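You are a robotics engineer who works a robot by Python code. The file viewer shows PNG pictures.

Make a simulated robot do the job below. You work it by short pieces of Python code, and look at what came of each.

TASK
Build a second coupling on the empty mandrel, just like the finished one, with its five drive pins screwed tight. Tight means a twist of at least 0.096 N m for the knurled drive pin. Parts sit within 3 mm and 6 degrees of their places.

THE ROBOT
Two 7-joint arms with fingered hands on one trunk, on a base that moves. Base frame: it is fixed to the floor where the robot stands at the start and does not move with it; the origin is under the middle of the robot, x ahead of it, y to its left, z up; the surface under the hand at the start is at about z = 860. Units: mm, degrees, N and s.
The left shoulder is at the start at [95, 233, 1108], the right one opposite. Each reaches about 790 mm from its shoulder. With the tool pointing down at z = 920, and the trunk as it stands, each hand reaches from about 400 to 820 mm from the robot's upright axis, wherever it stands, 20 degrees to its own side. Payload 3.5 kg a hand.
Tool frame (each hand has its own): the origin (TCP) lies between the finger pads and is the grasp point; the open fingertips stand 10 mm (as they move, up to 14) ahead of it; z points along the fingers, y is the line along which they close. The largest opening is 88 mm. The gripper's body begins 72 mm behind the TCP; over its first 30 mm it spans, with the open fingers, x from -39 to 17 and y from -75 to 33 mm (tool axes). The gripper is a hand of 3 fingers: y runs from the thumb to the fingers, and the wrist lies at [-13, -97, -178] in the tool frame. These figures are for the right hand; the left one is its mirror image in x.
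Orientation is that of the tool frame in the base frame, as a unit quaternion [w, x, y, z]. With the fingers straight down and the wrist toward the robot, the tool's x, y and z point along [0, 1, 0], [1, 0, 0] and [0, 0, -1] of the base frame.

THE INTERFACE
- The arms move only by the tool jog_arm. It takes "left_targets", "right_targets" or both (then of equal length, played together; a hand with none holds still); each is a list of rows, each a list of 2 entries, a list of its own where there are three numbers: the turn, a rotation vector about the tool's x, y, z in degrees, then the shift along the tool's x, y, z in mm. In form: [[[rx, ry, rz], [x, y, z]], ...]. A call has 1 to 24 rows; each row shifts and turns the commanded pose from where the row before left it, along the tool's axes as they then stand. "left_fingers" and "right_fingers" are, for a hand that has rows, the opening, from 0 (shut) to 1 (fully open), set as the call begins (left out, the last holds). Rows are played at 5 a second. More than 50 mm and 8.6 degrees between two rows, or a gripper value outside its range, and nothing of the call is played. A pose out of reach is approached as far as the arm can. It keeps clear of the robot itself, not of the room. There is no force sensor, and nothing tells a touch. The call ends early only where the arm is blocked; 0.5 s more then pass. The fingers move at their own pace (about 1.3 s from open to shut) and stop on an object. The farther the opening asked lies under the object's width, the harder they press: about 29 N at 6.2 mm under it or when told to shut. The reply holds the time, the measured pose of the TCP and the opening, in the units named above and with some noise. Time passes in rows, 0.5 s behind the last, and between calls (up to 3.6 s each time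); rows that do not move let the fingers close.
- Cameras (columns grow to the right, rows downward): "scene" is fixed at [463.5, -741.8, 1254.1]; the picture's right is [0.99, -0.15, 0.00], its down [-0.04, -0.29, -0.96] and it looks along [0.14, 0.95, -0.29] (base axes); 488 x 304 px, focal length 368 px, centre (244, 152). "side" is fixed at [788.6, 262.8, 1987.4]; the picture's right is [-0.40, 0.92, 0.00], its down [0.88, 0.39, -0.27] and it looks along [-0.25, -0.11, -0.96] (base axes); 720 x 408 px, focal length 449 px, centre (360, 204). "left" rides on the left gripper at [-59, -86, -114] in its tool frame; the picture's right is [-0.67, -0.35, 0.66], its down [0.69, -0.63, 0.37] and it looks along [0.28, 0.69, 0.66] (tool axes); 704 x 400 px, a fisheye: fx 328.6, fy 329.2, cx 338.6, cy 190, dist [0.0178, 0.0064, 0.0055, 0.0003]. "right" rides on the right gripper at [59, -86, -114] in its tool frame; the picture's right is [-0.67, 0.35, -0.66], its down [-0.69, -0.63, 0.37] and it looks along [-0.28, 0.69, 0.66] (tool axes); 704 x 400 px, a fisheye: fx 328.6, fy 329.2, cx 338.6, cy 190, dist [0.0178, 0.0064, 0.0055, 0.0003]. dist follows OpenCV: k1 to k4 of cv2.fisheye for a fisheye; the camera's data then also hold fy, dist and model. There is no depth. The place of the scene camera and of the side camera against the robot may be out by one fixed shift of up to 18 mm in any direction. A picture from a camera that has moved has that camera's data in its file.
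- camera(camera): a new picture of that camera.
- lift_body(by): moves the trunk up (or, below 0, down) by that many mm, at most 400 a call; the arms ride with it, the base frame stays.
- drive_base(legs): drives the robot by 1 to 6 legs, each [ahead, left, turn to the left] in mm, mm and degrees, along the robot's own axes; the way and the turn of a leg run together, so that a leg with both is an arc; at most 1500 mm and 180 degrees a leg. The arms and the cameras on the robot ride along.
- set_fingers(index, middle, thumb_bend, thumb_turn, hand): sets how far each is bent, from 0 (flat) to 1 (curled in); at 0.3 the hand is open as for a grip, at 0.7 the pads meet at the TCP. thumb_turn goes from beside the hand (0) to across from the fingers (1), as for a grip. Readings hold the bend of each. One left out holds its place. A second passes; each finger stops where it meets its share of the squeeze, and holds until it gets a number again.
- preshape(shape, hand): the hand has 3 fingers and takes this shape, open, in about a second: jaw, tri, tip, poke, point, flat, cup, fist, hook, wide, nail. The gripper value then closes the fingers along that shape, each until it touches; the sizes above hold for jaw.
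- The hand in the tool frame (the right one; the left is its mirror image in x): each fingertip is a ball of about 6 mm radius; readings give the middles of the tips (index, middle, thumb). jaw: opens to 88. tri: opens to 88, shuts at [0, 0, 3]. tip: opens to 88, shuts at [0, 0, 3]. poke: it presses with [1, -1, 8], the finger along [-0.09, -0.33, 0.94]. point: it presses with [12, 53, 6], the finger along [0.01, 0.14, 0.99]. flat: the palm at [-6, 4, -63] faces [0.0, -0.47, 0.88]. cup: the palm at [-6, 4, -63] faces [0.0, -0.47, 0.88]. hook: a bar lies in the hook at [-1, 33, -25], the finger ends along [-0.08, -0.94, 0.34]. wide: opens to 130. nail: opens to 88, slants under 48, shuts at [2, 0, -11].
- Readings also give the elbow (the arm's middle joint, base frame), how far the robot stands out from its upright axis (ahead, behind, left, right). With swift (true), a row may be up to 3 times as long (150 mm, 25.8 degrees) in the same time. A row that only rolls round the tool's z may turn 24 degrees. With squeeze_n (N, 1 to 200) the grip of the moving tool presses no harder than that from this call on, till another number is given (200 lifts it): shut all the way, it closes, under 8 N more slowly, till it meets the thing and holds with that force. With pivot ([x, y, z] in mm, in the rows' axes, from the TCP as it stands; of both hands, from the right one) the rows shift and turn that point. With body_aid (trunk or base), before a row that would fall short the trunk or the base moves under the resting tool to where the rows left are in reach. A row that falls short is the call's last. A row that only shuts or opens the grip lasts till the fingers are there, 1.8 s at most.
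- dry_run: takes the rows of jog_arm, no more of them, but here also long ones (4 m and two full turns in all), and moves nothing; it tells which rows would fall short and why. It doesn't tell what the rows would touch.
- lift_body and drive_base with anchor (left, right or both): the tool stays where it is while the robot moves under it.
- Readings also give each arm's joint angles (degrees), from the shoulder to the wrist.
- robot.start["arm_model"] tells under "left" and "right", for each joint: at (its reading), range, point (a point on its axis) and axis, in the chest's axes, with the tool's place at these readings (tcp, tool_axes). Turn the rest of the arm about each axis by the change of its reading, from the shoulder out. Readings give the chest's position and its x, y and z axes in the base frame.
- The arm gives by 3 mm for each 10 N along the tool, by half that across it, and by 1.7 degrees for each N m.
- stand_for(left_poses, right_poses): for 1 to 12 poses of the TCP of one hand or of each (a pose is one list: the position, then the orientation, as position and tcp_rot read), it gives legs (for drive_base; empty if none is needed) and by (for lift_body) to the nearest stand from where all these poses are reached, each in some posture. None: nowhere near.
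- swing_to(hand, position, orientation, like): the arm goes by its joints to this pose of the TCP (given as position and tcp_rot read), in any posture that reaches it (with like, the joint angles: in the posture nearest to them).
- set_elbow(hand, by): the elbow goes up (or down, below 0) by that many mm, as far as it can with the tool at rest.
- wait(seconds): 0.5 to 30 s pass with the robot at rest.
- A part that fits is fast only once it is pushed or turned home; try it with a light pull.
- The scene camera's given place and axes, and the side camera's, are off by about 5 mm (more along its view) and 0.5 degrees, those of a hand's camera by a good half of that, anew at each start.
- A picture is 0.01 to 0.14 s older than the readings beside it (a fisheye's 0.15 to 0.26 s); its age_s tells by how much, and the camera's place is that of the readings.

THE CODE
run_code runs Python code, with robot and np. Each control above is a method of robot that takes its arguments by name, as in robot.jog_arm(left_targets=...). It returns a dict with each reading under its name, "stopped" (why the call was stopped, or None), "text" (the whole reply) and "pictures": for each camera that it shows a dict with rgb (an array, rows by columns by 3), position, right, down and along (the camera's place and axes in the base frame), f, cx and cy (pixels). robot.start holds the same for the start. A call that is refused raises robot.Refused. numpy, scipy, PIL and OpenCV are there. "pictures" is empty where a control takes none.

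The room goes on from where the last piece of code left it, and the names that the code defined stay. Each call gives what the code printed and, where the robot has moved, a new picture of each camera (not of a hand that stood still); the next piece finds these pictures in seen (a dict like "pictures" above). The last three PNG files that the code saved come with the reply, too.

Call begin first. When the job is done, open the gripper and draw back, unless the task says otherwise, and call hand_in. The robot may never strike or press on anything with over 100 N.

Request:
begin()

```text
The code runs in /workdir/runs/start0.
clock: 0.0
left_position: [384.7, 323.7, 1243.9]
left_tcp_rot: [0.001, 0.706, 0.708, -0.001]
left_gripper_width: 87.6
left_shape: jaw
left_bend: [0.3, 0.3, 0.3, 0.97]
left_fingertips: [[-5.2, 48.6, 2.0], [9.6, 50.0, 3.2], [0.3, -49.6, 0.6]]
left_joint angles: [106.4, 98.5, -33.2, 110.4, 156.6, -138.1, 96.9]
left_elbow: [170.2, 501.4, 1220.1]
right_position: [404.0, -37.5, 1247.5]
right_tcp_rot: [0.0, 0.707, 0.707, -0.001]
right_gripper_width: 87.6
right_shape: jaw
right_bend: [0.3, 0.3, 0.3, 0.97]
right_fingertips: [[5.0, 49.8, 2.3], [-9.3, 49.9, 3.1], [-0.6, -50.1, 0.7]]
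right_joint angles: [151.2, 56.5, -80.0, 102.0, -111.6, 115.7, -139.6]
right_elbow: [258.2, -322.5, 1353.9]
trunk travel left (down, up): [-175.0, 280.0]
robot x, y, heading: [1.0, 0.5, -0.1]
stands out: [467.0, 230.0, 571.0, 379.0]
chest position: [34.6, 1.4, 1095.2]
chest axes: [[0.9782, -0.0002, -0.2076], [0.0, 1.0, -0.0011], [0.2076, 0.001, 0.9782]]
at 0 s; pictures: scene, right, left, side
```

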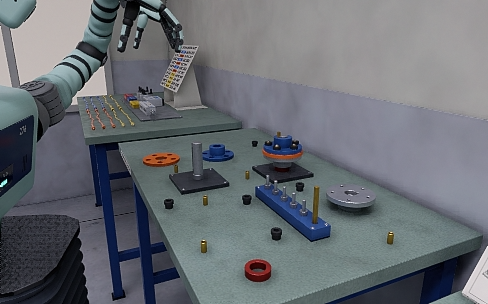

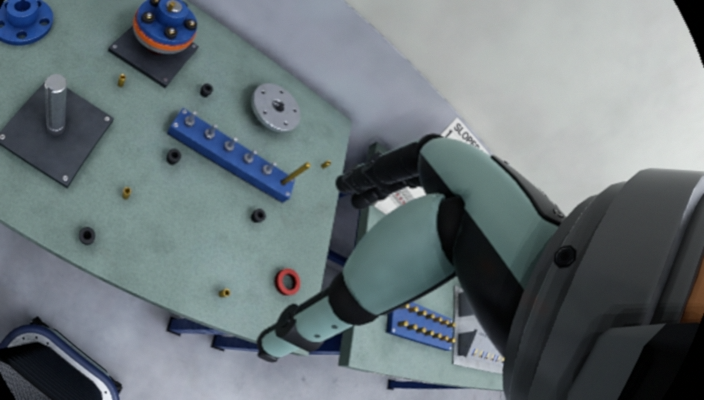

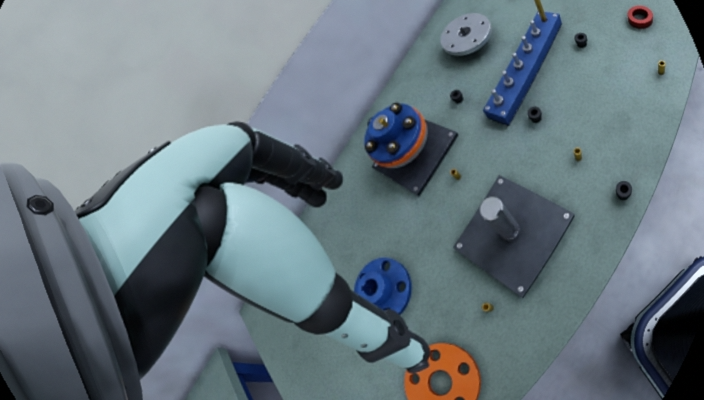

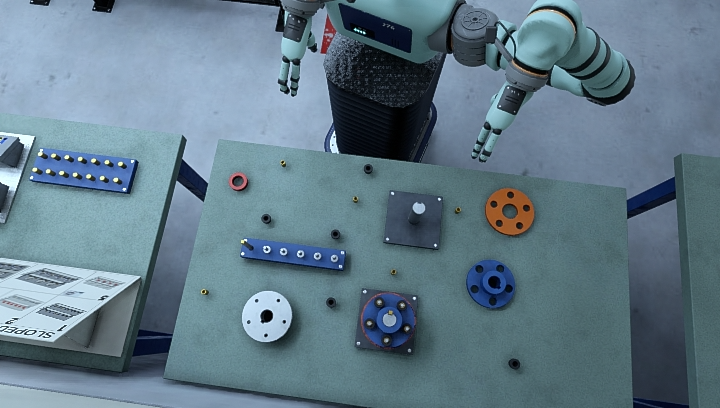

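```python
from PIL import Image
import cv2, json
P=robot.start['pictures']
print({k:v for k,v in robot.start.items() if k not in('pictures',)})
for k,p in P.items():
    print(k,{a:b for a,b in p.items() if a!='rgb'})
def crop(p,box,s,name):
    im=Image.fromarray(np.asarray(p['rgb']).astype(np.uint8)).crop(box)
    im=im.resize((int(im.width*s),int(im.height*s)),Image.LANCZOS); im.save(name)
crop(P['scene'],(130,110,420,300),5,'a.png')
crop(P['side'],(180,140,560,390),4,'b.png')
crop(P['left'],(340,0,700,400),3,'c.png')
```

```text
{'stopped': None, 'text': 'clock: 0.0\nleft_position: [384.7, 323.7, 1243.9]\nleft_tcp_rot: [0.001, 0.706, 0.708, -0.001]\nleft_gripper_width: 87.6\nleft_shape: jaw\nleft_bend: [0.3, 0.3, 0.3, 0.97]\nleft_fingertips: [[-5.2, 48.6, 2.0], [9.6, 50.0, 3.2], [0.3, -49.6, 0.6]]\nleft_joint angles: [106.4, 98.5, -33.2, 110.4, 156.6, -138.1, 96.9]\nleft_elbow: [170.2, 501.4, 1220.1]\nright_position: [404.0, -37.5, 1247.5]\nright_tcp_rot: [0.0, 0.707, 0.707, -0.001]\nright_gripper_width: 87.6\nright_shape: jaw\nright_bend: [0.3, 0.3, 0.3, 0.97]\nright_fingertips: [[5.0, 49.8, 2.3], [-9.3, 49.9, 3.1], [-0.6, -50.1, 0.7]]\nright_joint angles: [151.2, 56.5, -80.0, 102.0, -111.6, 115.7, -139.6]\nright_elbow: [258.2, -322.5, 1353.9]\ntrunk travel left (down, up): [-175.0, 280.0]\nrobot x, y, heading: [1.0, 0.5, -0.1]\nstands out: [467.0, 230.0, 571.0, 379.0]\nchest position: [34.6, 1.4, 1095.2]\nchest axes: [[0.9782, -0.0002, -0.2076], [0.0, 1.0, -0.0011], [0.2076, 0.001, 0.9782]]', 'clock': 0.0, 'left_position': [384.7, 323.7, 1243.9], 'left_tcp_rot': [0.001, 0.706, 0.708, -0.001], 'left_gripper_width': 87.6, 'left_shape': 'jaw', 'left_bend': [0.3, 0.3, 0.3, 0.97], 'left_fingertips': [[-5.2, 48.6, 2.0], [9.6, 50.0, 3.2], [0.3, -49.6, 0.6]], 'left_joint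 angles': [106.4, 98.5, -33.2, 110.4, 156.6, -138.1, 96.9], 'left_elbow': [170.2, 501.4, 1220.1], 'right_position': [404.0, -37.5, 1247.5], 'right_tcp_rot': [0.0, 0.707, 0.707, -0.001], 'right_gripper_width': 87.6, 'right_shape': 'jaw', 'right_bend': [0.3, 0.3, 0.3, 0.97], 'right_fingertips': [[5.0, 49.8, 2.3], [-9.3, 49.9, 3.1], [-0.6, -50.1, 0.7]], 'right_joint angles': [151.2, 56.5, -80.0, 102.0, -111.6, 115.7, -139.6], 'right_elbow': [258.2, -322.5, 1353.9], 'trunk travel left (down, up)': [-175.0, 280.0], 'robot x, y, heading': [1.0, 0.5, -0.1], 'stands out': [467.0, 230.0, 571.0, 379.0], 'chest position': [34.6, 1.4, 1095.2], 'chest axes': [[0.9782, -0.0002, -0.2076], [0.0, 1.0, -0.0011], [0.2076, 0.001, 0.9782]], 'arm_model': {'left': {'at': [106.4, 98.54, -33.23, 110.44, 156.64, -138.09, 96.87], 'range': [[-66.0, 170.0], [-23.0, 147.0], [-147.0, 147.0], [2.0, 144.0], [-164.0, 164.0], [-164.0, 164.0], [-172.0, 172.0]], 'point': [[36.7, 171.9, 0.9], [55.7, 231.7, 25.4], [68.6, 315.8, 55.6], [106.9, 501.8, 151.7], [133.2, 462.5, 235.2], [174.7, 333.4, 374.4], [216.3, 333.4, 338.4]], 'axis': [[0.001, -0.955, -0.2965], [-0.2849, -0.2845, 0.9154], [-0.1432, -0.9316, -0.3341], [0.9489, -0.0333, -0.3137], [-0.2134, 0.6645, -0.7162], [-0.9409, 0.1025, -0.3228], [-0.7562, -0.001, 0.6543]], 'slides': [False, False, False, False, False, False, False], 'tcp': [306.8, 320.9, 220.9], 'tool_axes': [[-0.0012, 1.0, 0.0002], [0.9777, 0.0012, 0.2102], [0.2102, 0.0004, -0.9777]]}, 'right': {'at': [151.17, 56.47, -80.04, 102.01, -111.6, 115.73, -139.59], 'range': [[-66.0, 170.0], [-23.0, 147.0], [-147.0, 147.0], [2.0, 144.0], [-164.0, 164.0], [-164.0, 164.0], [-172.0, 172.0]], 'point': [[36.8, -174.2, 0.5], [46.3, -230.5, 36.2], [79.8, -267.2, 111.7], [162.3, -326.2, 298.7], [179.8, -242.6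, 342.5], [192.9, -52.5, 380.5], [234.5, -52.4, 344.4]], 'axis': [[-0.0006, -0.9556, 0.2945], [0.8774, -0.1418, -0.4584], [0.371, -0.4053, 0.8355], [-0.9168, -0.0165, 0.3991], [0.0675, 0.9784, 0.1955], [0.0091, 0.6606, -0.7507], [0.7552, 0.0019, -0.6555]], 'slides': [False, False, False, False, False, False, False], 'tcp': [324.8, -39.4, 226.8], 'tool_axes': [[-0.0011, 1.0, 0.0016], [0.978, 0.0007, 0.2086], [0.2086, 0.0018, -0.978]]}}}
scene {'position': array([ 463.5, -741.8, 1254.1]), 'right': array([ 0.9889, -0.1489,  0.    ]), 'down': array([-0.0438, -0.2906, -0.9558]), 'along': array([ 0.1423,  0.9452, -0.2939]), 'f': 367.6, 'cx': 244.0, 'cy': 152.0, 'age_s': 0.076}
right {'position': array([ 319. ,   22.1, 1361.7]), 'right': array([ 0.3522, -0.6695,  0.654 ]), 'down': array([-0.6294, -0.6866, -0.3639]), 'along': array([ 0.6927, -0.2834, -0.6632]), 'f': 328.6, 'cx': 338.6, 'cy': 190.0, 'fy': 329.2, 'dist': array([0.0178, 0.0064, 0.0055, 0.0003]), 'model': 'fisheye', 'age_s': 0.206}
left {'position': array([ 298. ,  265.9, 1359.6]), 'right': array([-0.3469, -0.6717, -0.6545]), 'down': array([-0.6305,  0.6837, -0.3675]), 'along': array([ 0.6944,  0.2852, -0.6607]), 'f': 328.6, 'cx': 338.6, 'cy': 190.0, 'fy': 329.2, 'dist': array([0.0178, 0.0064, 0.0055, 0.0003]), 'model': 'fisheye', 'age_s': 0.173}
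side {'position': array([ 788.6,  262.8, 1987.4]), 'right': array([-0.402 ,  0.9157,  0.    ]), 'down': array([ 0.8821,  0.3872, -0.2681]), 'along': array([-0.2455, -0.1077, -0.9634]), 'f': 449.2, 'cx': 360.0, 'cy': 204.0, 'age_s': 0.085}
at 0 s; pictures: a.png, b.png, c.png
```

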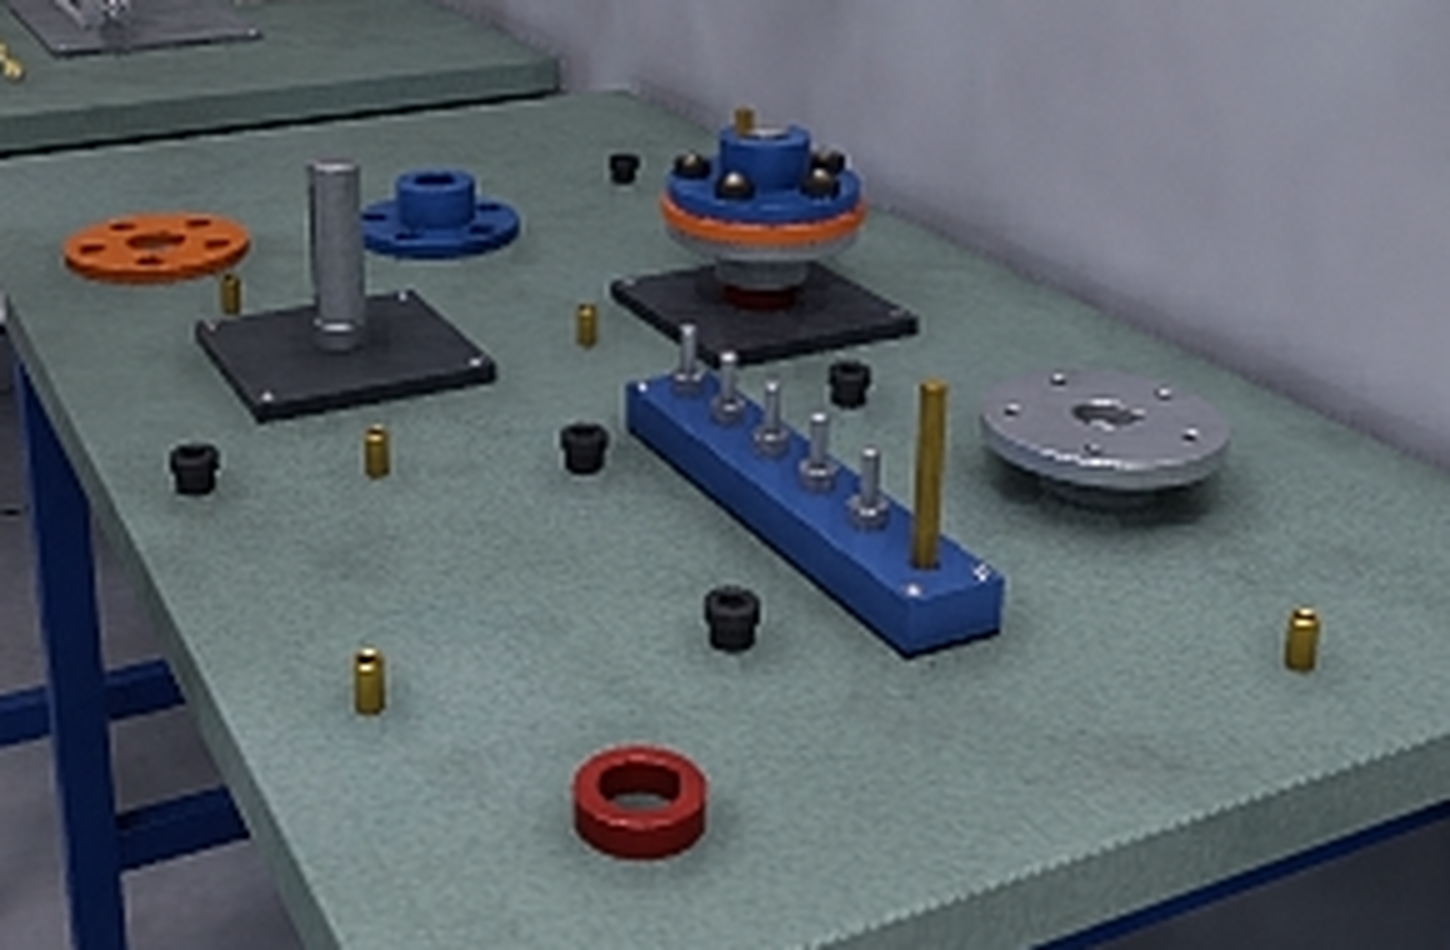

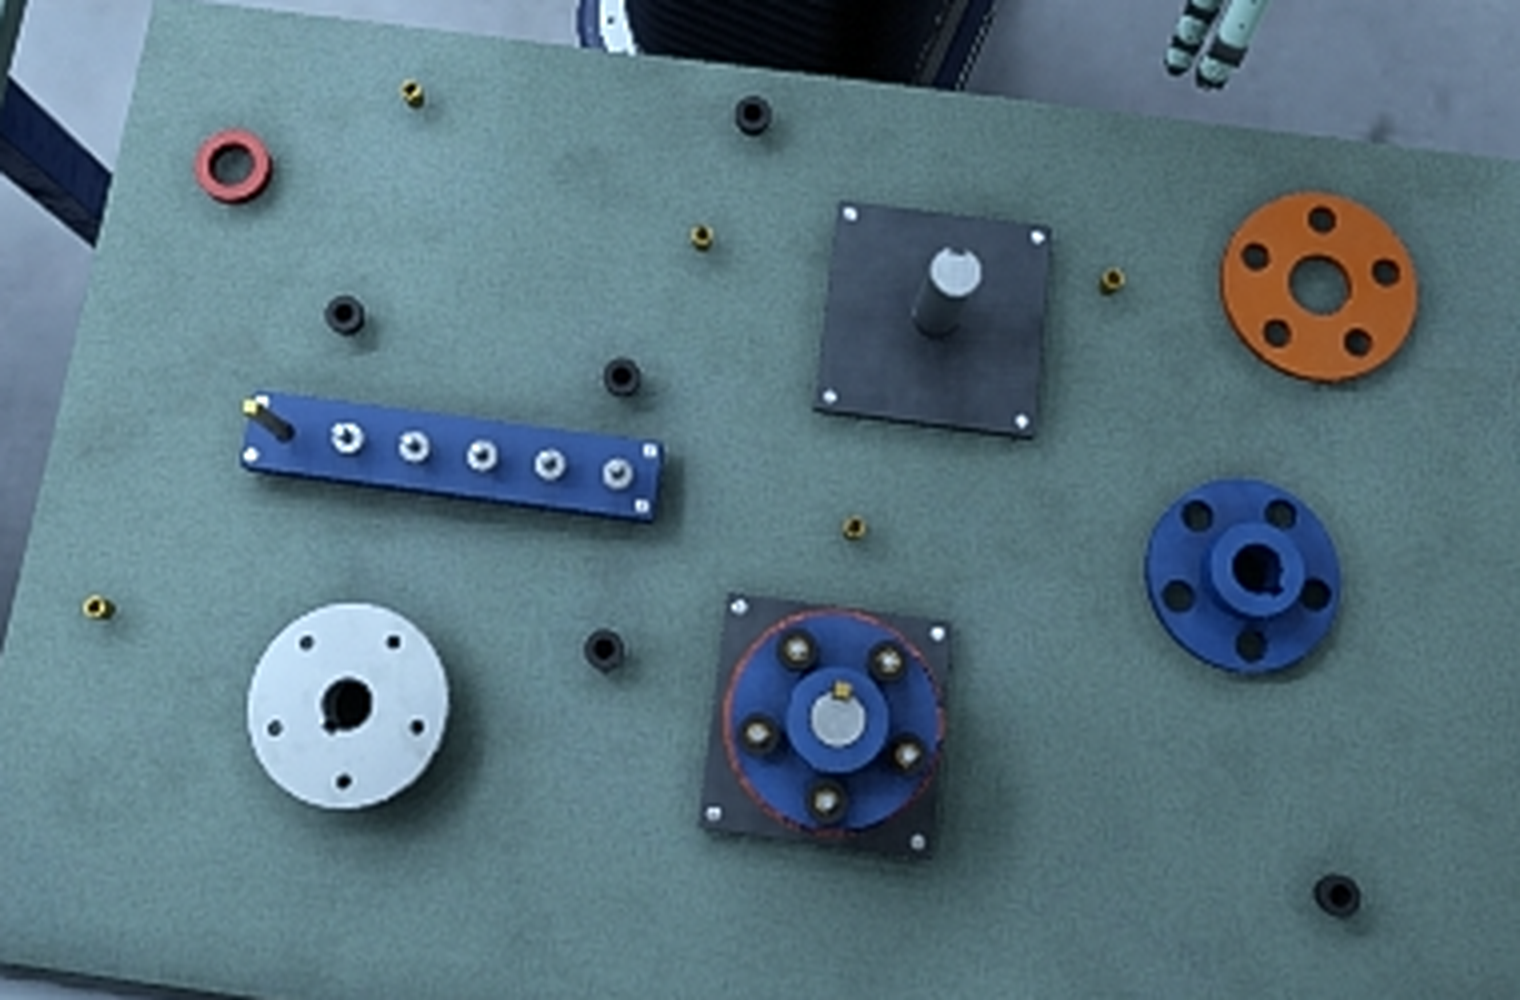

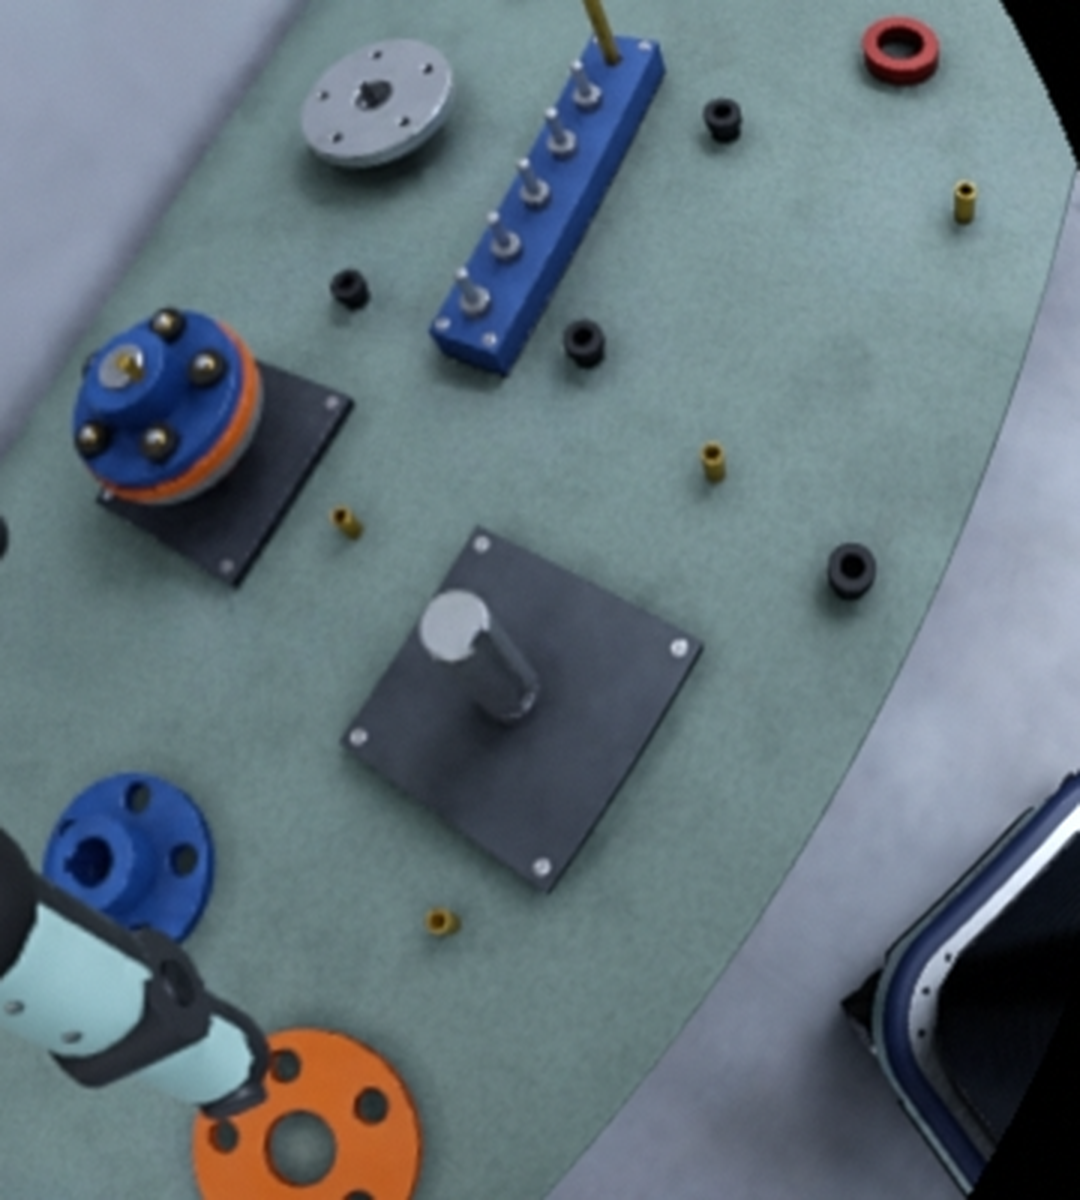

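```python
import time
from scipy.spatial.transform import Rotation as Rot
from scipy.optimize import least_squares
np.set_printoptions(precision=2,suppress=True,linewidth=160)
def camR(p): return np.array([p['right'],p['down'],p['along']],float)  # rows
def proj(p,X):
    X=np.atleast_2d(np.array(X,float)); c=(X-np.array(p['position']))@camR(p).T
    if p.get('model')=='fisheye':
        r=np.hypot(c[:,0],c[:,1])+1e-12; th=np.arctan2(r,c[:,2]); k=p['dist']
        td=th*(1+k[0]*th**2+k[1]*th**4+k[2]*th**6+k[3]*th**8)
        return np.c_[p['cx']+p['f']*td*c[:,0]/r,p['cy']+p['fy']*td*c[:,1]/r]
    return np.c_[p['cx']+p['f']*c[:,0]/c[:,2],p['cy']+p['f']*c[:,1]/c[:,2]]
def ray(p,uv):
    u,v=uv
    if p.get('model')=='fisheye':
        x=(u-p['cx'])/p['f'];y=(v-p['cy'])/p['fy'];td=np.hypot(x,y)+1e-12;th=td;k=p['dist']
        for i in range(20): th=td/(1+k[0]*th**2+k[1]*th**4+k[2]*th**6+k[3]*th**8)
        d=np.array([np.sin(th)*x/td,np.sin(th)*y/td,np.cos(th)])
    else:
        d=np.array([(u-p['cx'])/p['f'],(v-p['cy'])/p['f'],1.])
    d=camR(p).T@d
    return d/np.linalg.norm(d)
def onz(p,uv,z):
    d=ray(p,uv);o=np.array(p['position'],float);return o+d*(z-o[2])/d[2]
def tri(obs):
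    A=np.zeros((3,3));b=np.zeros(3)
    for p,uv in obs:
        d=ray(p,uv);M=np.eye(3)-np.outer(d,d);A+=M;b+=M@np.array(p['position'])
    X=np.linalg.solve(A,b)
    return X,[np.round(proj(p,X)[0]-uv,1) for p,uv in obs]
S=lambda x,y:(P['side'],(180+x/4-0.5,140+y/4-.5))
C=lambda x,y:(P['scene'],(130+x/5-.5,110+y/5-.5))
L=lambda x,y:(P['left'],(340+x/3-.5,y/3-.5))
for n,o in dict(mand=[S(956,272),C(334,165),L(455,625)],ring=[S(233,165),C(640,782),L(901,45)],grey=[S(347,704),C(1105,414),L(373,92)],
  fin=[S(838,720),C(766,132),L(120,368)],blue=[S(1256,569),C(436,180),L(88,860)],orange=[S(1320,285),C(157,241),L(301,1148)],
  key=[S(250,406),C(933,384)],pin1=[S(617,470),C(688,326),L(462,272)],sl=[S(412,90),C(369,654),L(965,188)],
  screw=[S(850,213),C(267,397),L(679,648)]).items():
    print(n,*tri(o))
```

```text
mand [481.75 270.04 974.21] [array([-2.9, -1.9]), array([ 0.9, -0.1]), array([-4. ,  5.1])]
ring [ 570.8  -189.9   872.87] [array([-2.7, -3. ]), array([ 0.1, -1. ]), array([-3.5,  4. ])]
grey [846.55  39.08 899.29] [array([-3.1, -2.7]), array([ 1.1, -1.2]), array([-1.9,  4.2])]
fin [743.43 305.65 976.22] [array([-2.7, -2. ]), array([ 1.3, -0.8]), array([-1.6,  4.2])]
blue [558.21 509.03 894.17] [array([-1.6, -0.9]), array([ 1.2, -0.2]), array([-1.1,  2.9])]
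orange [360.84 494.2  860.36] [array([-1.6, -1.2]), array([0.4, 0.6]), array([-3.4,  1.7])]
key [717.49 -65.73 962.61] [array([ 0.4, -0.4]), array([0.6, 0. ])]
pin1 [658.12 128.81 920.58] [array([-3.1, -3.2]), array([ 1.2, -0.5]), array([-3.7,  4.9])]
sl [ 479.89 -103.53  881.98] [array([-2.9, -2.8]), array([ 0.2, -1.2]), array([-4. ,  4.9])]
screw [439.18 193.42 866.81] [array([-2.5, -2. ]), array([ 0.7, -0.1]), array([-3.9,  4. ])]
at 0 s; pictures: none, as the robot has not moved
```

```python
def q2R(q): return Rot.from_quat([q[1],q[2],q[3],q[0]]).as_matrix()
def R2q(R):
    q=Rot.from_matrix(R).as_quat(); return [float(q[3]),float(q[0]),float(q[1]),float(q[2])]
R0=np.array([[0,1,0],[1,0,0],[0,0,-1.]]).T
def Rz(a): return Rot.from_euler('z',a,degrees=True).as_matrix()
def Rv(v): return Rot.from_rotvec(np.radians(v)).as_matrix()
def down(yaw): return Rz(yaw)@R0     # yaw = heading of tool y in base frame
def pose(r,h): return np.array(r[h+'_position'],float),q2R(r[h+'_tcp_rot'])
rs=[robot.wait(seconds=0.5) for i in range(12)]
for h in('left','right'):
    A=np.array([r[h+'_position'] for r in rs]);print(h,A.mean(0),A.std(0))
    A=np.array([r[h+'_tcp_rot'] for r in rs]);print(A.mean(0)*1000,A.std(0)*1000)
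    A=np.array([r[h+'_joint angles'] for r in rs]);print(A.mean(0),A.std(0))
    A=np.array([r[h+'_fingertips'] for r in rs]);print(A.mean(0),A.std(0))
t=time.time();r=robot.camera(camera='left');print(time.time()-t,r.keys());print(r['text'])
print({k:v for k,v in r['pictures']['left'].items() if k!='rgb'})
print([m for m in dir(robot) if not m.startswith('_')])
```

```text
left [ 384.81  323.2  1244.06] [0.03 0.   0.05]
[  1. 706. 708.  -2.] [0. 0. 0. 0.]
[ 106.6   98.4  -33.4  110.4  156.8 -138.2   97.1] [0. 0. 0. 0. 0. 0. 0.]
[[ -5.2  48.6   2. ]
 [  9.6  50.    3.2]
 [  0.3 -49.6   0.6]] [[0. 0. 0.]
 [0. 0. 0.]
 [0. 0. 0.]]
right [ 404.21  -37.68 1247.77] [0.03 0.06 0.08]
[  0. 707. 707.  -2.] [0. 0. 0. 0.]
[ 151.2    56.4   -80.1   101.9  -111.6   115.8  -139.79] [0.   0.   0.   0.   0.   0.   0.03]
[[  5.   49.8   2.3]
 [ -9.3  49.9   3.1]
 [ -0.6 -50.1   0.7]] [[0. 0. 0.]
 [0. 0. 0.]
 [0. 0. 0.]]
1.9457604885101318 dict_keys(['stopped', 'text', 'taken', 'pictures'])
taken
{'position': array([ 298.1,  265.5, 1359.9]), 'right': array([-0.35, -0.67, -0.65]), 'down': array([-0.63,  0.68, -0.37]), 'along': array([ 0.69,  0.28, -0.66]), 'f': 328.6, 'cx': 338.6, 'cy': 190.0, 'fy': 329.2, 'dist': array([0.02, 0.01, 0.01, 0.  ]), 'model': 'fisheye', 'age_s': 0.165}
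['Refused', 'start']
at 6 s; pictures: scene, side
```

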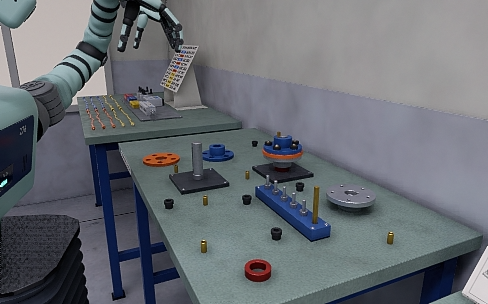

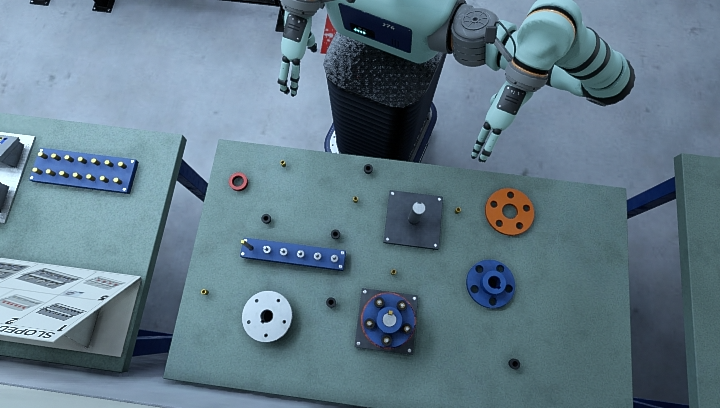

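```python
import pickle,os
AM=robot.start['arm_model']
ST={'r':rs[-1]}
CMD={h:pose(rs[-1],h) for h in('left','right')}
def fk(h,q,r=None):
    r=r or ST['r'];m=AM[h];R=np.eye(3);t=np.zeros(3)
    for i in range(7):
        a=np.array(m['axis'][i]);a=a/np.linalg.norm(a);p=np.array(m['point'][i]);Ri=Rv(a*(q[i]-m['at'][i]))
        t=t+R@(p-Ri@p);R=R@Ri
    Rc=np.array(r['chest axes']).T;pc=np.array(r['chest position'])
    return pc+Rc@(R@np.array(m['tcp'])+t),Rc@R@np.array(m['tool_axes']).T
def upd(r): ST['r']=r; return r
def rd(): return upd(robot.wait(seconds=0.5))
def sync(h=None):
    for k in([h] if h else['left','right']): CMD[k]=pose(ST['r'],k)
def mkrows(p0,Ra,p1,Rb,step=40,astep=8,n=None):
    w=Rot.from_matrix(Ra.T@Rb).as_rotvec(degrees=True)
    if n is None: n=int(max(1,np.ceil(np.linalg.norm(p1-p0)/step),np.ceil(np.linalg.norm(w)/astep)))
    rows=[];Rc=Ra.copy()
    for i in range(n):
        rows.append([[float(x) for x in w/n],[float(x) for x in Rc.T@((p1-p0)/n)]]);Rc=Rc@Rv(w/n)
    return rows
def apply_rows(p,R,rows):
    p=p.copy();R=R.copy()
    for w,t in rows: p=p+R@np.array(t);R=R@Rv(w)
    return p,R
def play(h,rows,f=None,sq=None,**kw):
    for i in range(0,len(rows),24):
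        a={h+'_targets':rows[i:i+24]};a.update(kw)
        if f is not None: a[h+'_fingers']=float(f)
        if sq is not None: a['squeeze_n']=sq
        r=upd(robot.jog_arm(**a))
        if r['stopped']:
            print('STOPPED',r['stopped']);sync(h);return r
        CMD[h]=apply_rows(*CMD[h],rows[i:i+24])
    return r
def err(h):
    p,R=pose(ST['r'],h);return p-CMD[h][0],Rot.from_matrix(R@CMD[h][1].T).as_rotvec(degrees=True)
def go(h,p=None,R=None,step=40,astep=8,f=None,sq=None,n=None,v=False,**kw):
    p0,Ra=CMD[h];p=p0 if p is None else np.array(p,float);R=Ra if R is None else R
    r=play(h,mkrows(p0,Ra,p,R,step,astep,n),f,sq,**kw)
    if v: show(h)
    return r
def show(h):
    r=ST['r'];e=err(h);print(h,'pos',r[h+'_position'],'err',e[0],e[1],'w',r[h+'_gripper_width'],'q',r[h+'_joint angles'])
def dry(h,p,R):
    p0,Ra=CMD[h];r=robot.dry_run(**{h+'_targets':mkrows(p0,Ra,np.array(p,float),R,n=8)});return r['text']
DB=[]
def snap(h,tag=''):
    p=dict(robot.camera(camera=h)['pictures'][h]);p['rgb']=np.asarray(p['rgb']).astype(np.uint8);p['cam']=h;p['tag']=tag
    if h in('left','right'): p['tp'],p['tR']=pose(ST['r'],h)
    p['id']=len(DB);DB.append(p);return p
print(fk('left',ST['r']['left_joint angles']),pose(ST['r'],'left'))
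print(dry('left',[650,330,1060],down(0)))
r=go('left',[650,330,1100],down(0),v=True);print(r['text'],list(r['pictures']))
```

```text
(array([ 380.59,  321.62, 1247.29]), array([[-0.,  1.,  0.],
       [ 1.,  0., -0.],
       [-0.,  0., -1.]])) (array([ 384.8,  323.2, 1244.1]), array([[-0.,  1., -0.],
       [ 1.,  0., -0.],
       [-0., -0., -1.]]))
every row is in reach
left fingertips at the last pose, as now bent (base frame): [[698.0, 325.0, 1061.0], [699.0, 339.0, 1060.0], [599.0, 330.0, 1061.0]]
left pos [649.6, 329.1, 1101.3] err [-0.4 -0.9  1.3] [0.08 0.24 0.  ] w 87.6 q [85.3, 61.7, -27.9, 75.0, 99.7, -113.7, 59.3]
clock: 8.2
left_position: [649.6, 329.1, 1101.3]
left_tcp_rot: [-0.002, 0.707, 0.707, -0.001]
left_gripper_width: 87.6
left_shape: jaw
left_bend: [0.3, 0.3, 0.3, 0.97]
left_fingertips: [[-5.2, 48.6, 2.0], [9.6, 50.0, 3.2], [0.3, -49.6, 0.6]]
left_joint angles: [85.3, 61.7, -27.9, 75.0, 99.7, -113.7, 59.3]
left_elbow: [329.2, 425.4, 1118.3]
right_position: [404.6, -35.9, 1247.4]
right_tcp_rot: [0.0, 0.707, 0.707, -0.002]
right_gripper_width: 87.7
right_shape: jaw
right_bend: [0.3, 0.3, 0.3, 0.97]
right_fingertips: [[5.0, 49.8, 2.3], [-9.3, 49.9, 3.1], [-0.6, -50.1, 0.7]]
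right_joint angles: [151.8, 56.5, -80.1, 101.8, -111.5, 116.2, -140.0]
right_elbow: [254.4, -326.0, 1351.3]
left joints allow a turn about the tool's z of: [60.0, -100.0]
trunk travel left (down, up): [-175.0, 280.0]
robot x, y, heading: [1.0, 0.5, -0.1]
stands out: [714.0, 230.0, 500.0, 379.0]
chest position: [37.6, 0.8, 1093.1]
chest axes: [[0.9774, 0.0, -0.2115], [-0.0001, 1.0, -0.0007], [0.2115, 0.0007, 0.9774]] []
at 8 s; pictures: scene, left, side
```

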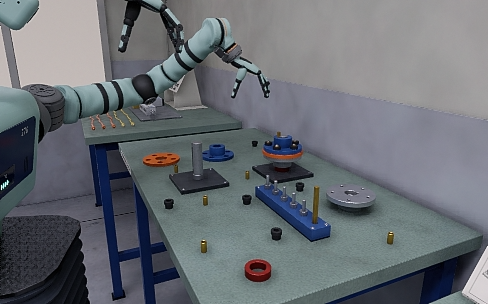

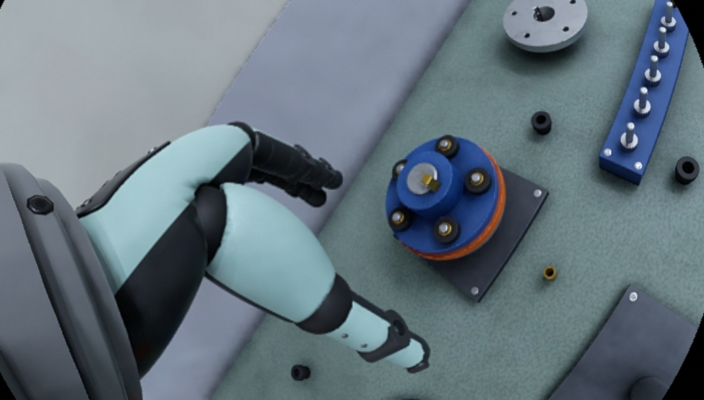

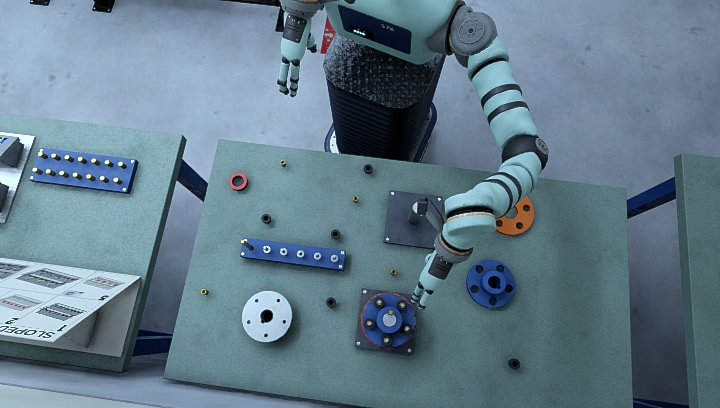

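```python
def cropc(p,X,half,s,name=None):
    u,v=proj(p,X)[0] if len(X)==3 else X
    u=int(round(u));v=int(round(v))
    im=Image.fromarray(p['rgb']).crop((u-half,v-half,u+half,v+half)).resize((2*half*s,2*half*s),Image.BICUBIC)
    if name: im.save(name)
    return im
def tile(ims,name,cols=None):
    cols=cols or len(ims);w=max(i.width for i in ims);h=max(i.height for i in ims);rows=-(-len(ims)//cols)
    T=Image.new('RGB',(w*cols,h*rows))
    for k,i in enumerate(ims):T.paste(i,((k%cols)*w,(k//cols)*h))
    T.save(name)
def look(h,p,yaw,tag=''):
    go(h,p,down(yaw) if np.isscalar(yaw) else yaw);rd();return snap(h,tag)
a=look('left',[740,345,1035],0);show('left')
b=look('left',[700,380,1030],-40);show('left')
c=look('left',[700,300,1035],30);show('left')
for i,p in enumerate((a,b,c)): cropc(p,[743,305,945],125,5,'abc'[i]+'.png')
```

```text
left pos [740.1, 345.0, 1031.7] err [ 0.1  0.  -3.3] [ 0.24 -0.08  0.  ] w 87.6 q [90.7, 47.3, -29.5, 41.7, 80.9, -92.2, 32.5]
left pos [699.4, 379.5, 1032.3] err [-0.6 -0.5  2.3] [0.21 0.1  0.05] w 87.6 q [95.0, 48.5, -17.5, 21.8, 100.9, -105.1, -17.4]
left pos [698.8, 298.3, 1038.8] err [-1.2 -1.7  3.8] [ 0.26 -0.02  0.1 ] w 87.6 q [87.2, 47.8, -34.8, 65.9, 79.2, -118.3, 90.3]
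at 15 s; pictures: scene, left, side, a.png, b.png, c.png
```

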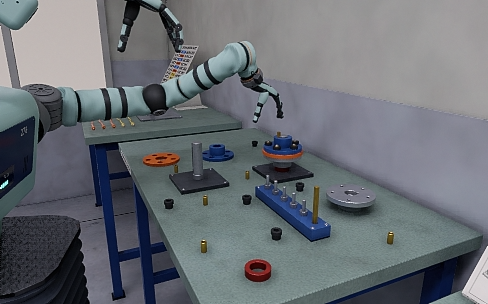

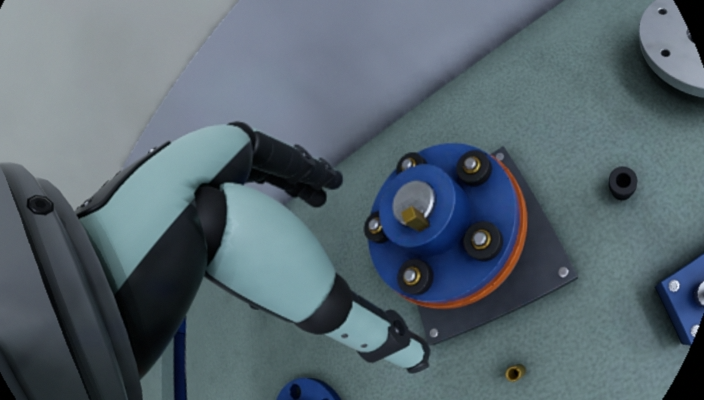

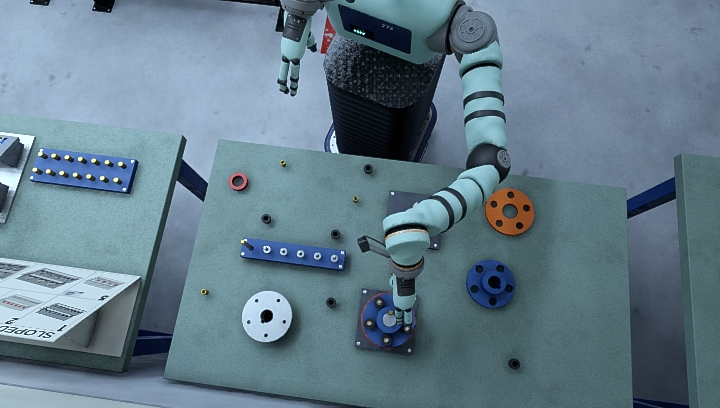

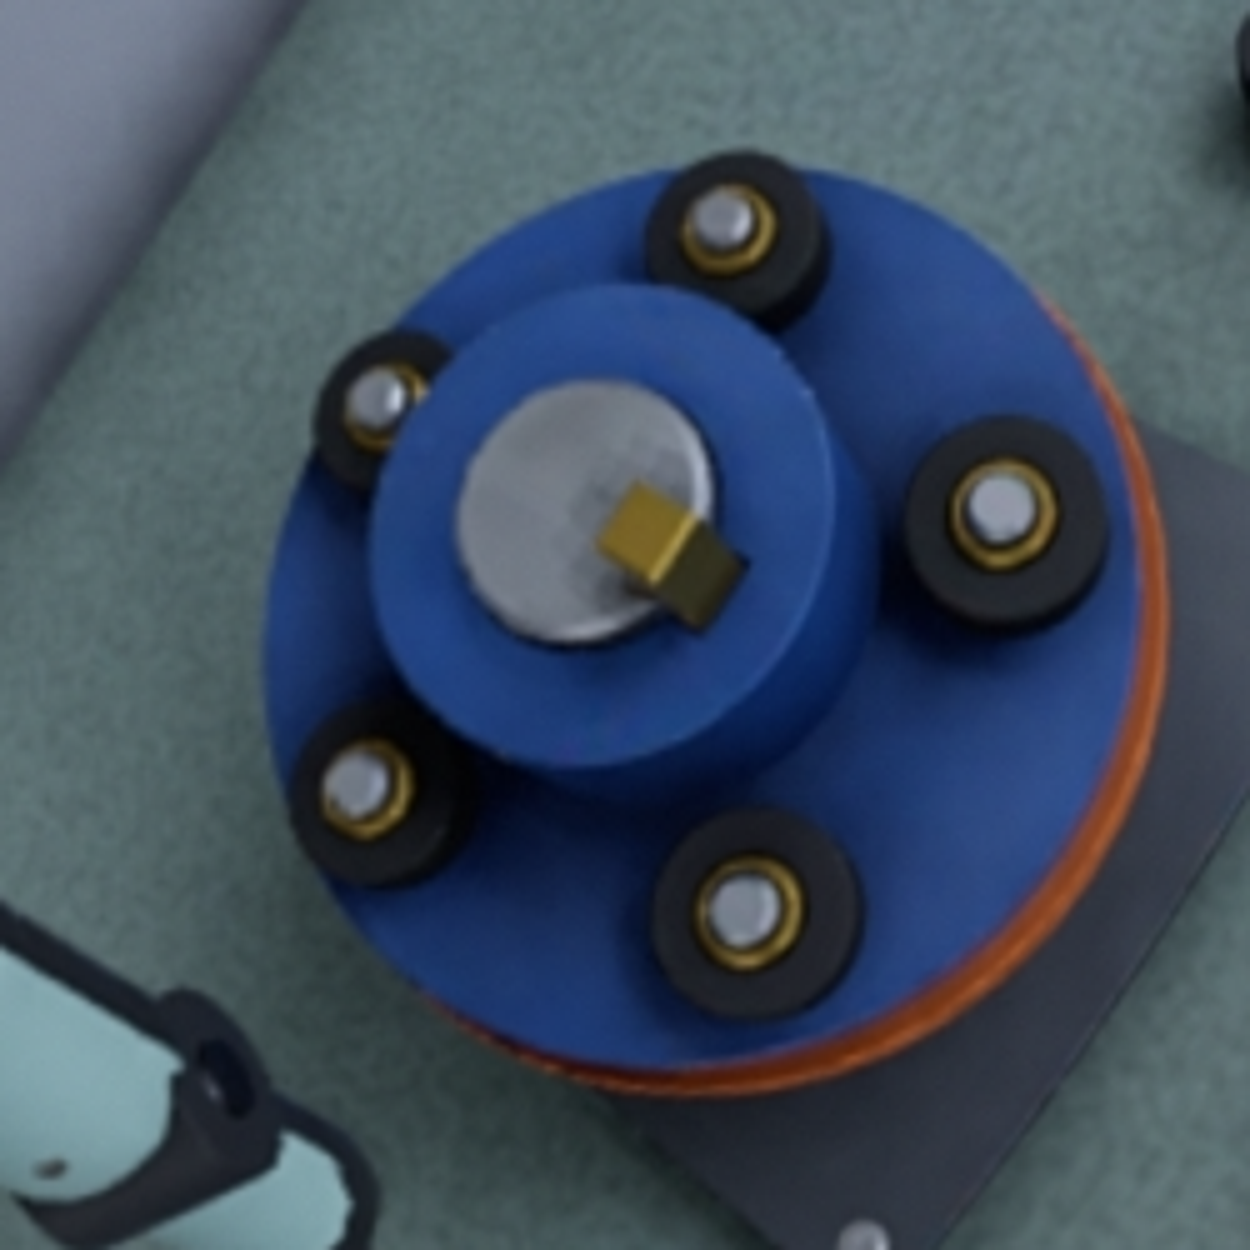

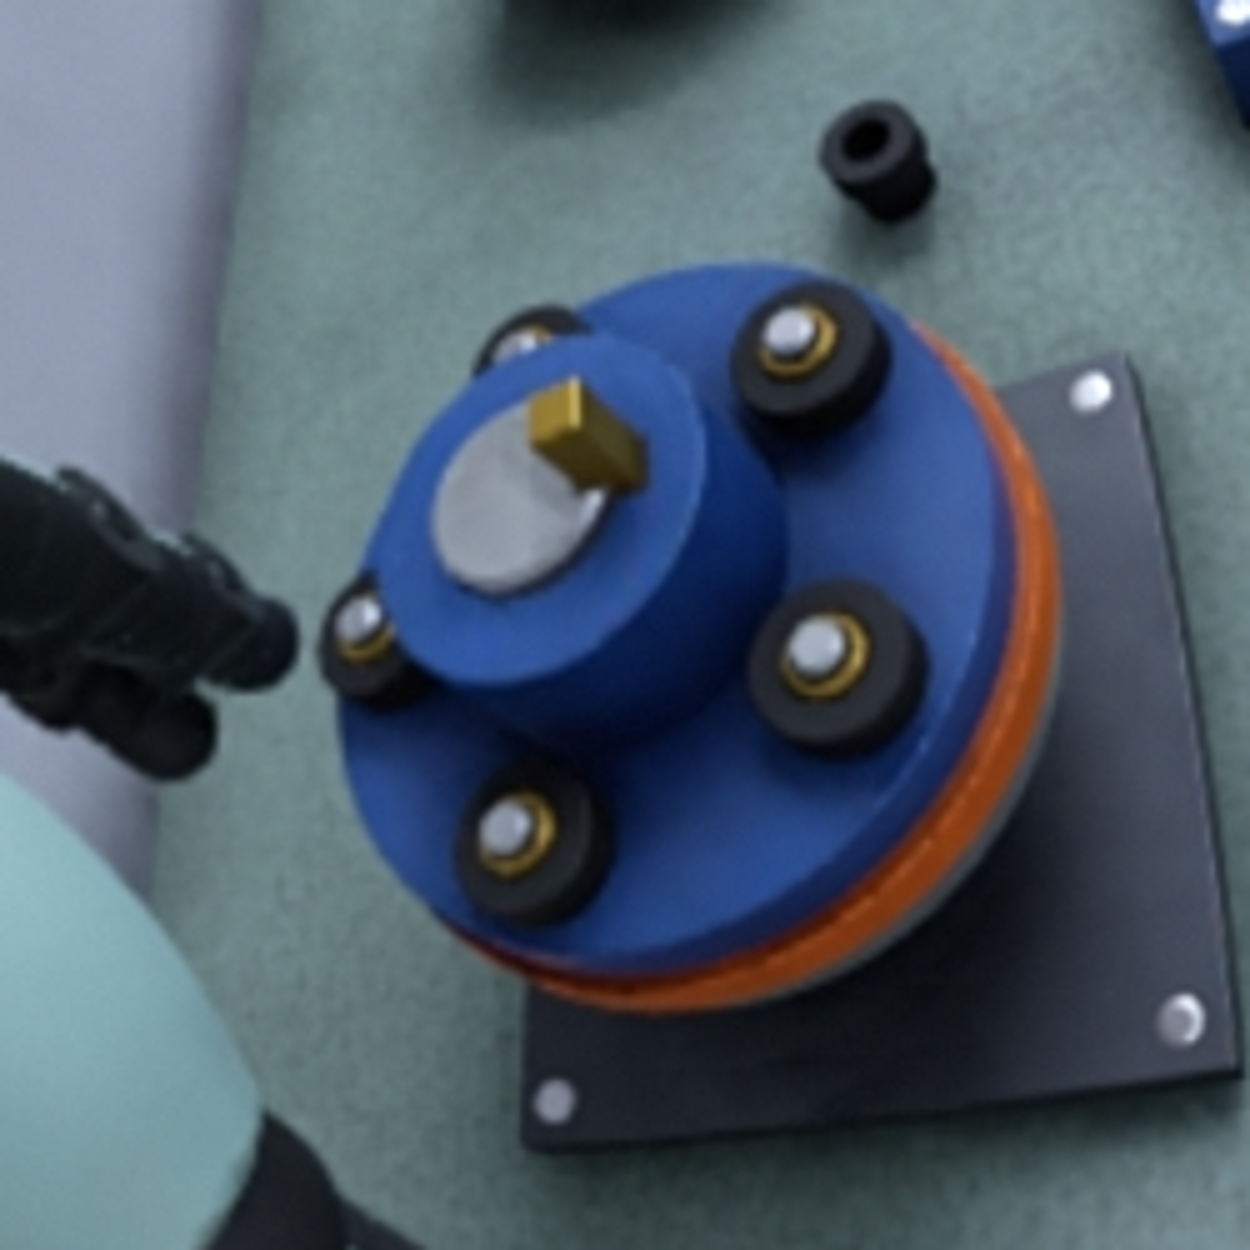

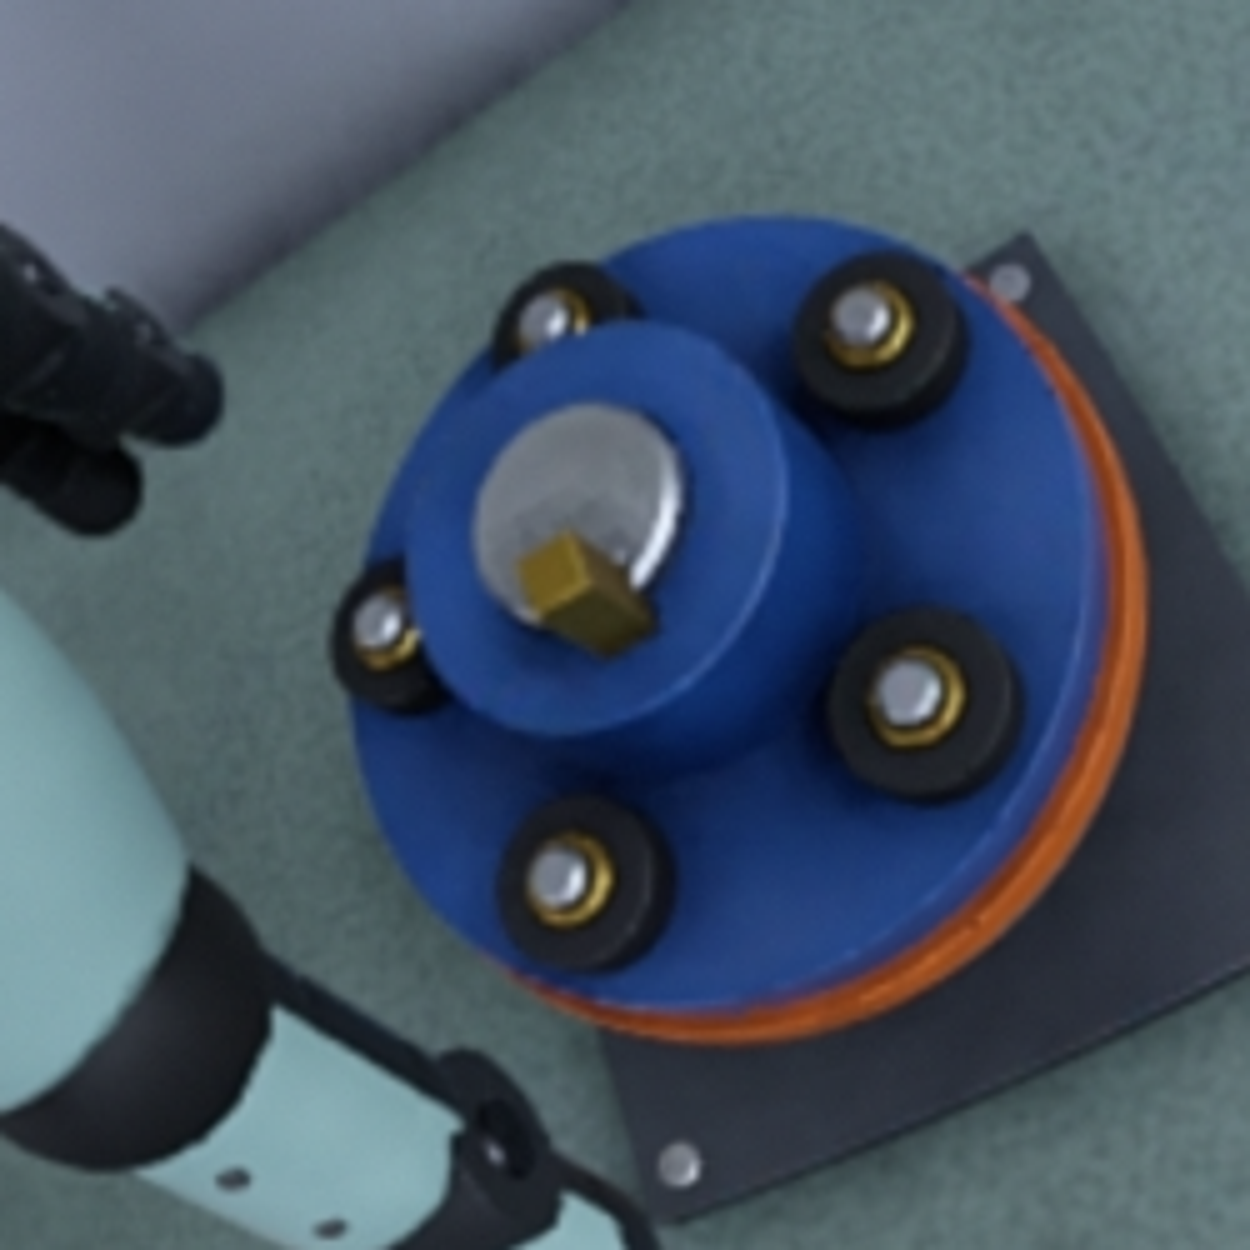

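```python
V=[]
for p,y in [([650,200,1020],0),([640,170,1000],-40),([600,140,1020],20),([500,310,1030],0),([450,330,1030],-40),([470,260,1030],35),([520,340,1050],-80)]:
    V.append(look('left',p,y));show('left')
tile([Image.fromarray(p['rgb']) for p in V],'a.png',2)
tile([cropc(p,[665,110,905],70,5) for p in V[:3]],'b.png',3)
tile([cropc(p,[482,270,940],70,5) for p in V[3:]],'c.png',2)
```

```text
left pos [649.0, 197.8, 1024.4] err [-1.  -2.2  4.4] [ 0.16 -0.16  0.16] w 87.6 q [80.6, 48.1, -32.8, 86.3, 88.0, -113.7, 77.4]
left pos [640.2, 169.3, 1003.7] err [ 0.2 -0.7  3.7] [ 0.3  -0.11 -0.46] w 87.6 q [75.7, 44.5, -24.8, 80.9, 99.9, -103.4, 30.0]
left pos [600.0, 139.6, 1021.9] err [ 0.  -0.4  1.9] [ 0.38 -0.26 -0.05] w 87.6 q [91.0, 47.9, -50.0, 96.9, 100.9, -131.9, 124.4]
left pos [498.3, 309.0, 1032.0] err [-1.7 -1.   2. ] [ 0.16 -0.32  0.16] w 87.6 q [54.0, 79.9, -12.5, 120.8, 107.4, -110.9, 82.7]
left pos [449.4, 328.1, 1030.4] err [-0.6 -1.9  0.4] [ 0.15 -0.31  0.05] w 87.6 q [34.4, 74.5, 13.6, 116.6, 128.8, -109.9, 34.3]
left pos [469.4, 262.0, 1032.5] err [-0.6  2.   2.5] [-0.    0.   -0.18] w 87.6 q [88.8, 79.5, -52.2, 128.8, 123.1, -136.6, 150.5]
left pos [518.5, 339.1, 1052.8] err [-1.5 -0.9  2.8] [ 0.11  0.01 -0.24] w 87.6 q [64.2, 68.4, -11.8, 80.8, 154.9, -131.6, -1.4]
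at 34 s; pictures: scene, left, side, a.png, c.png
```

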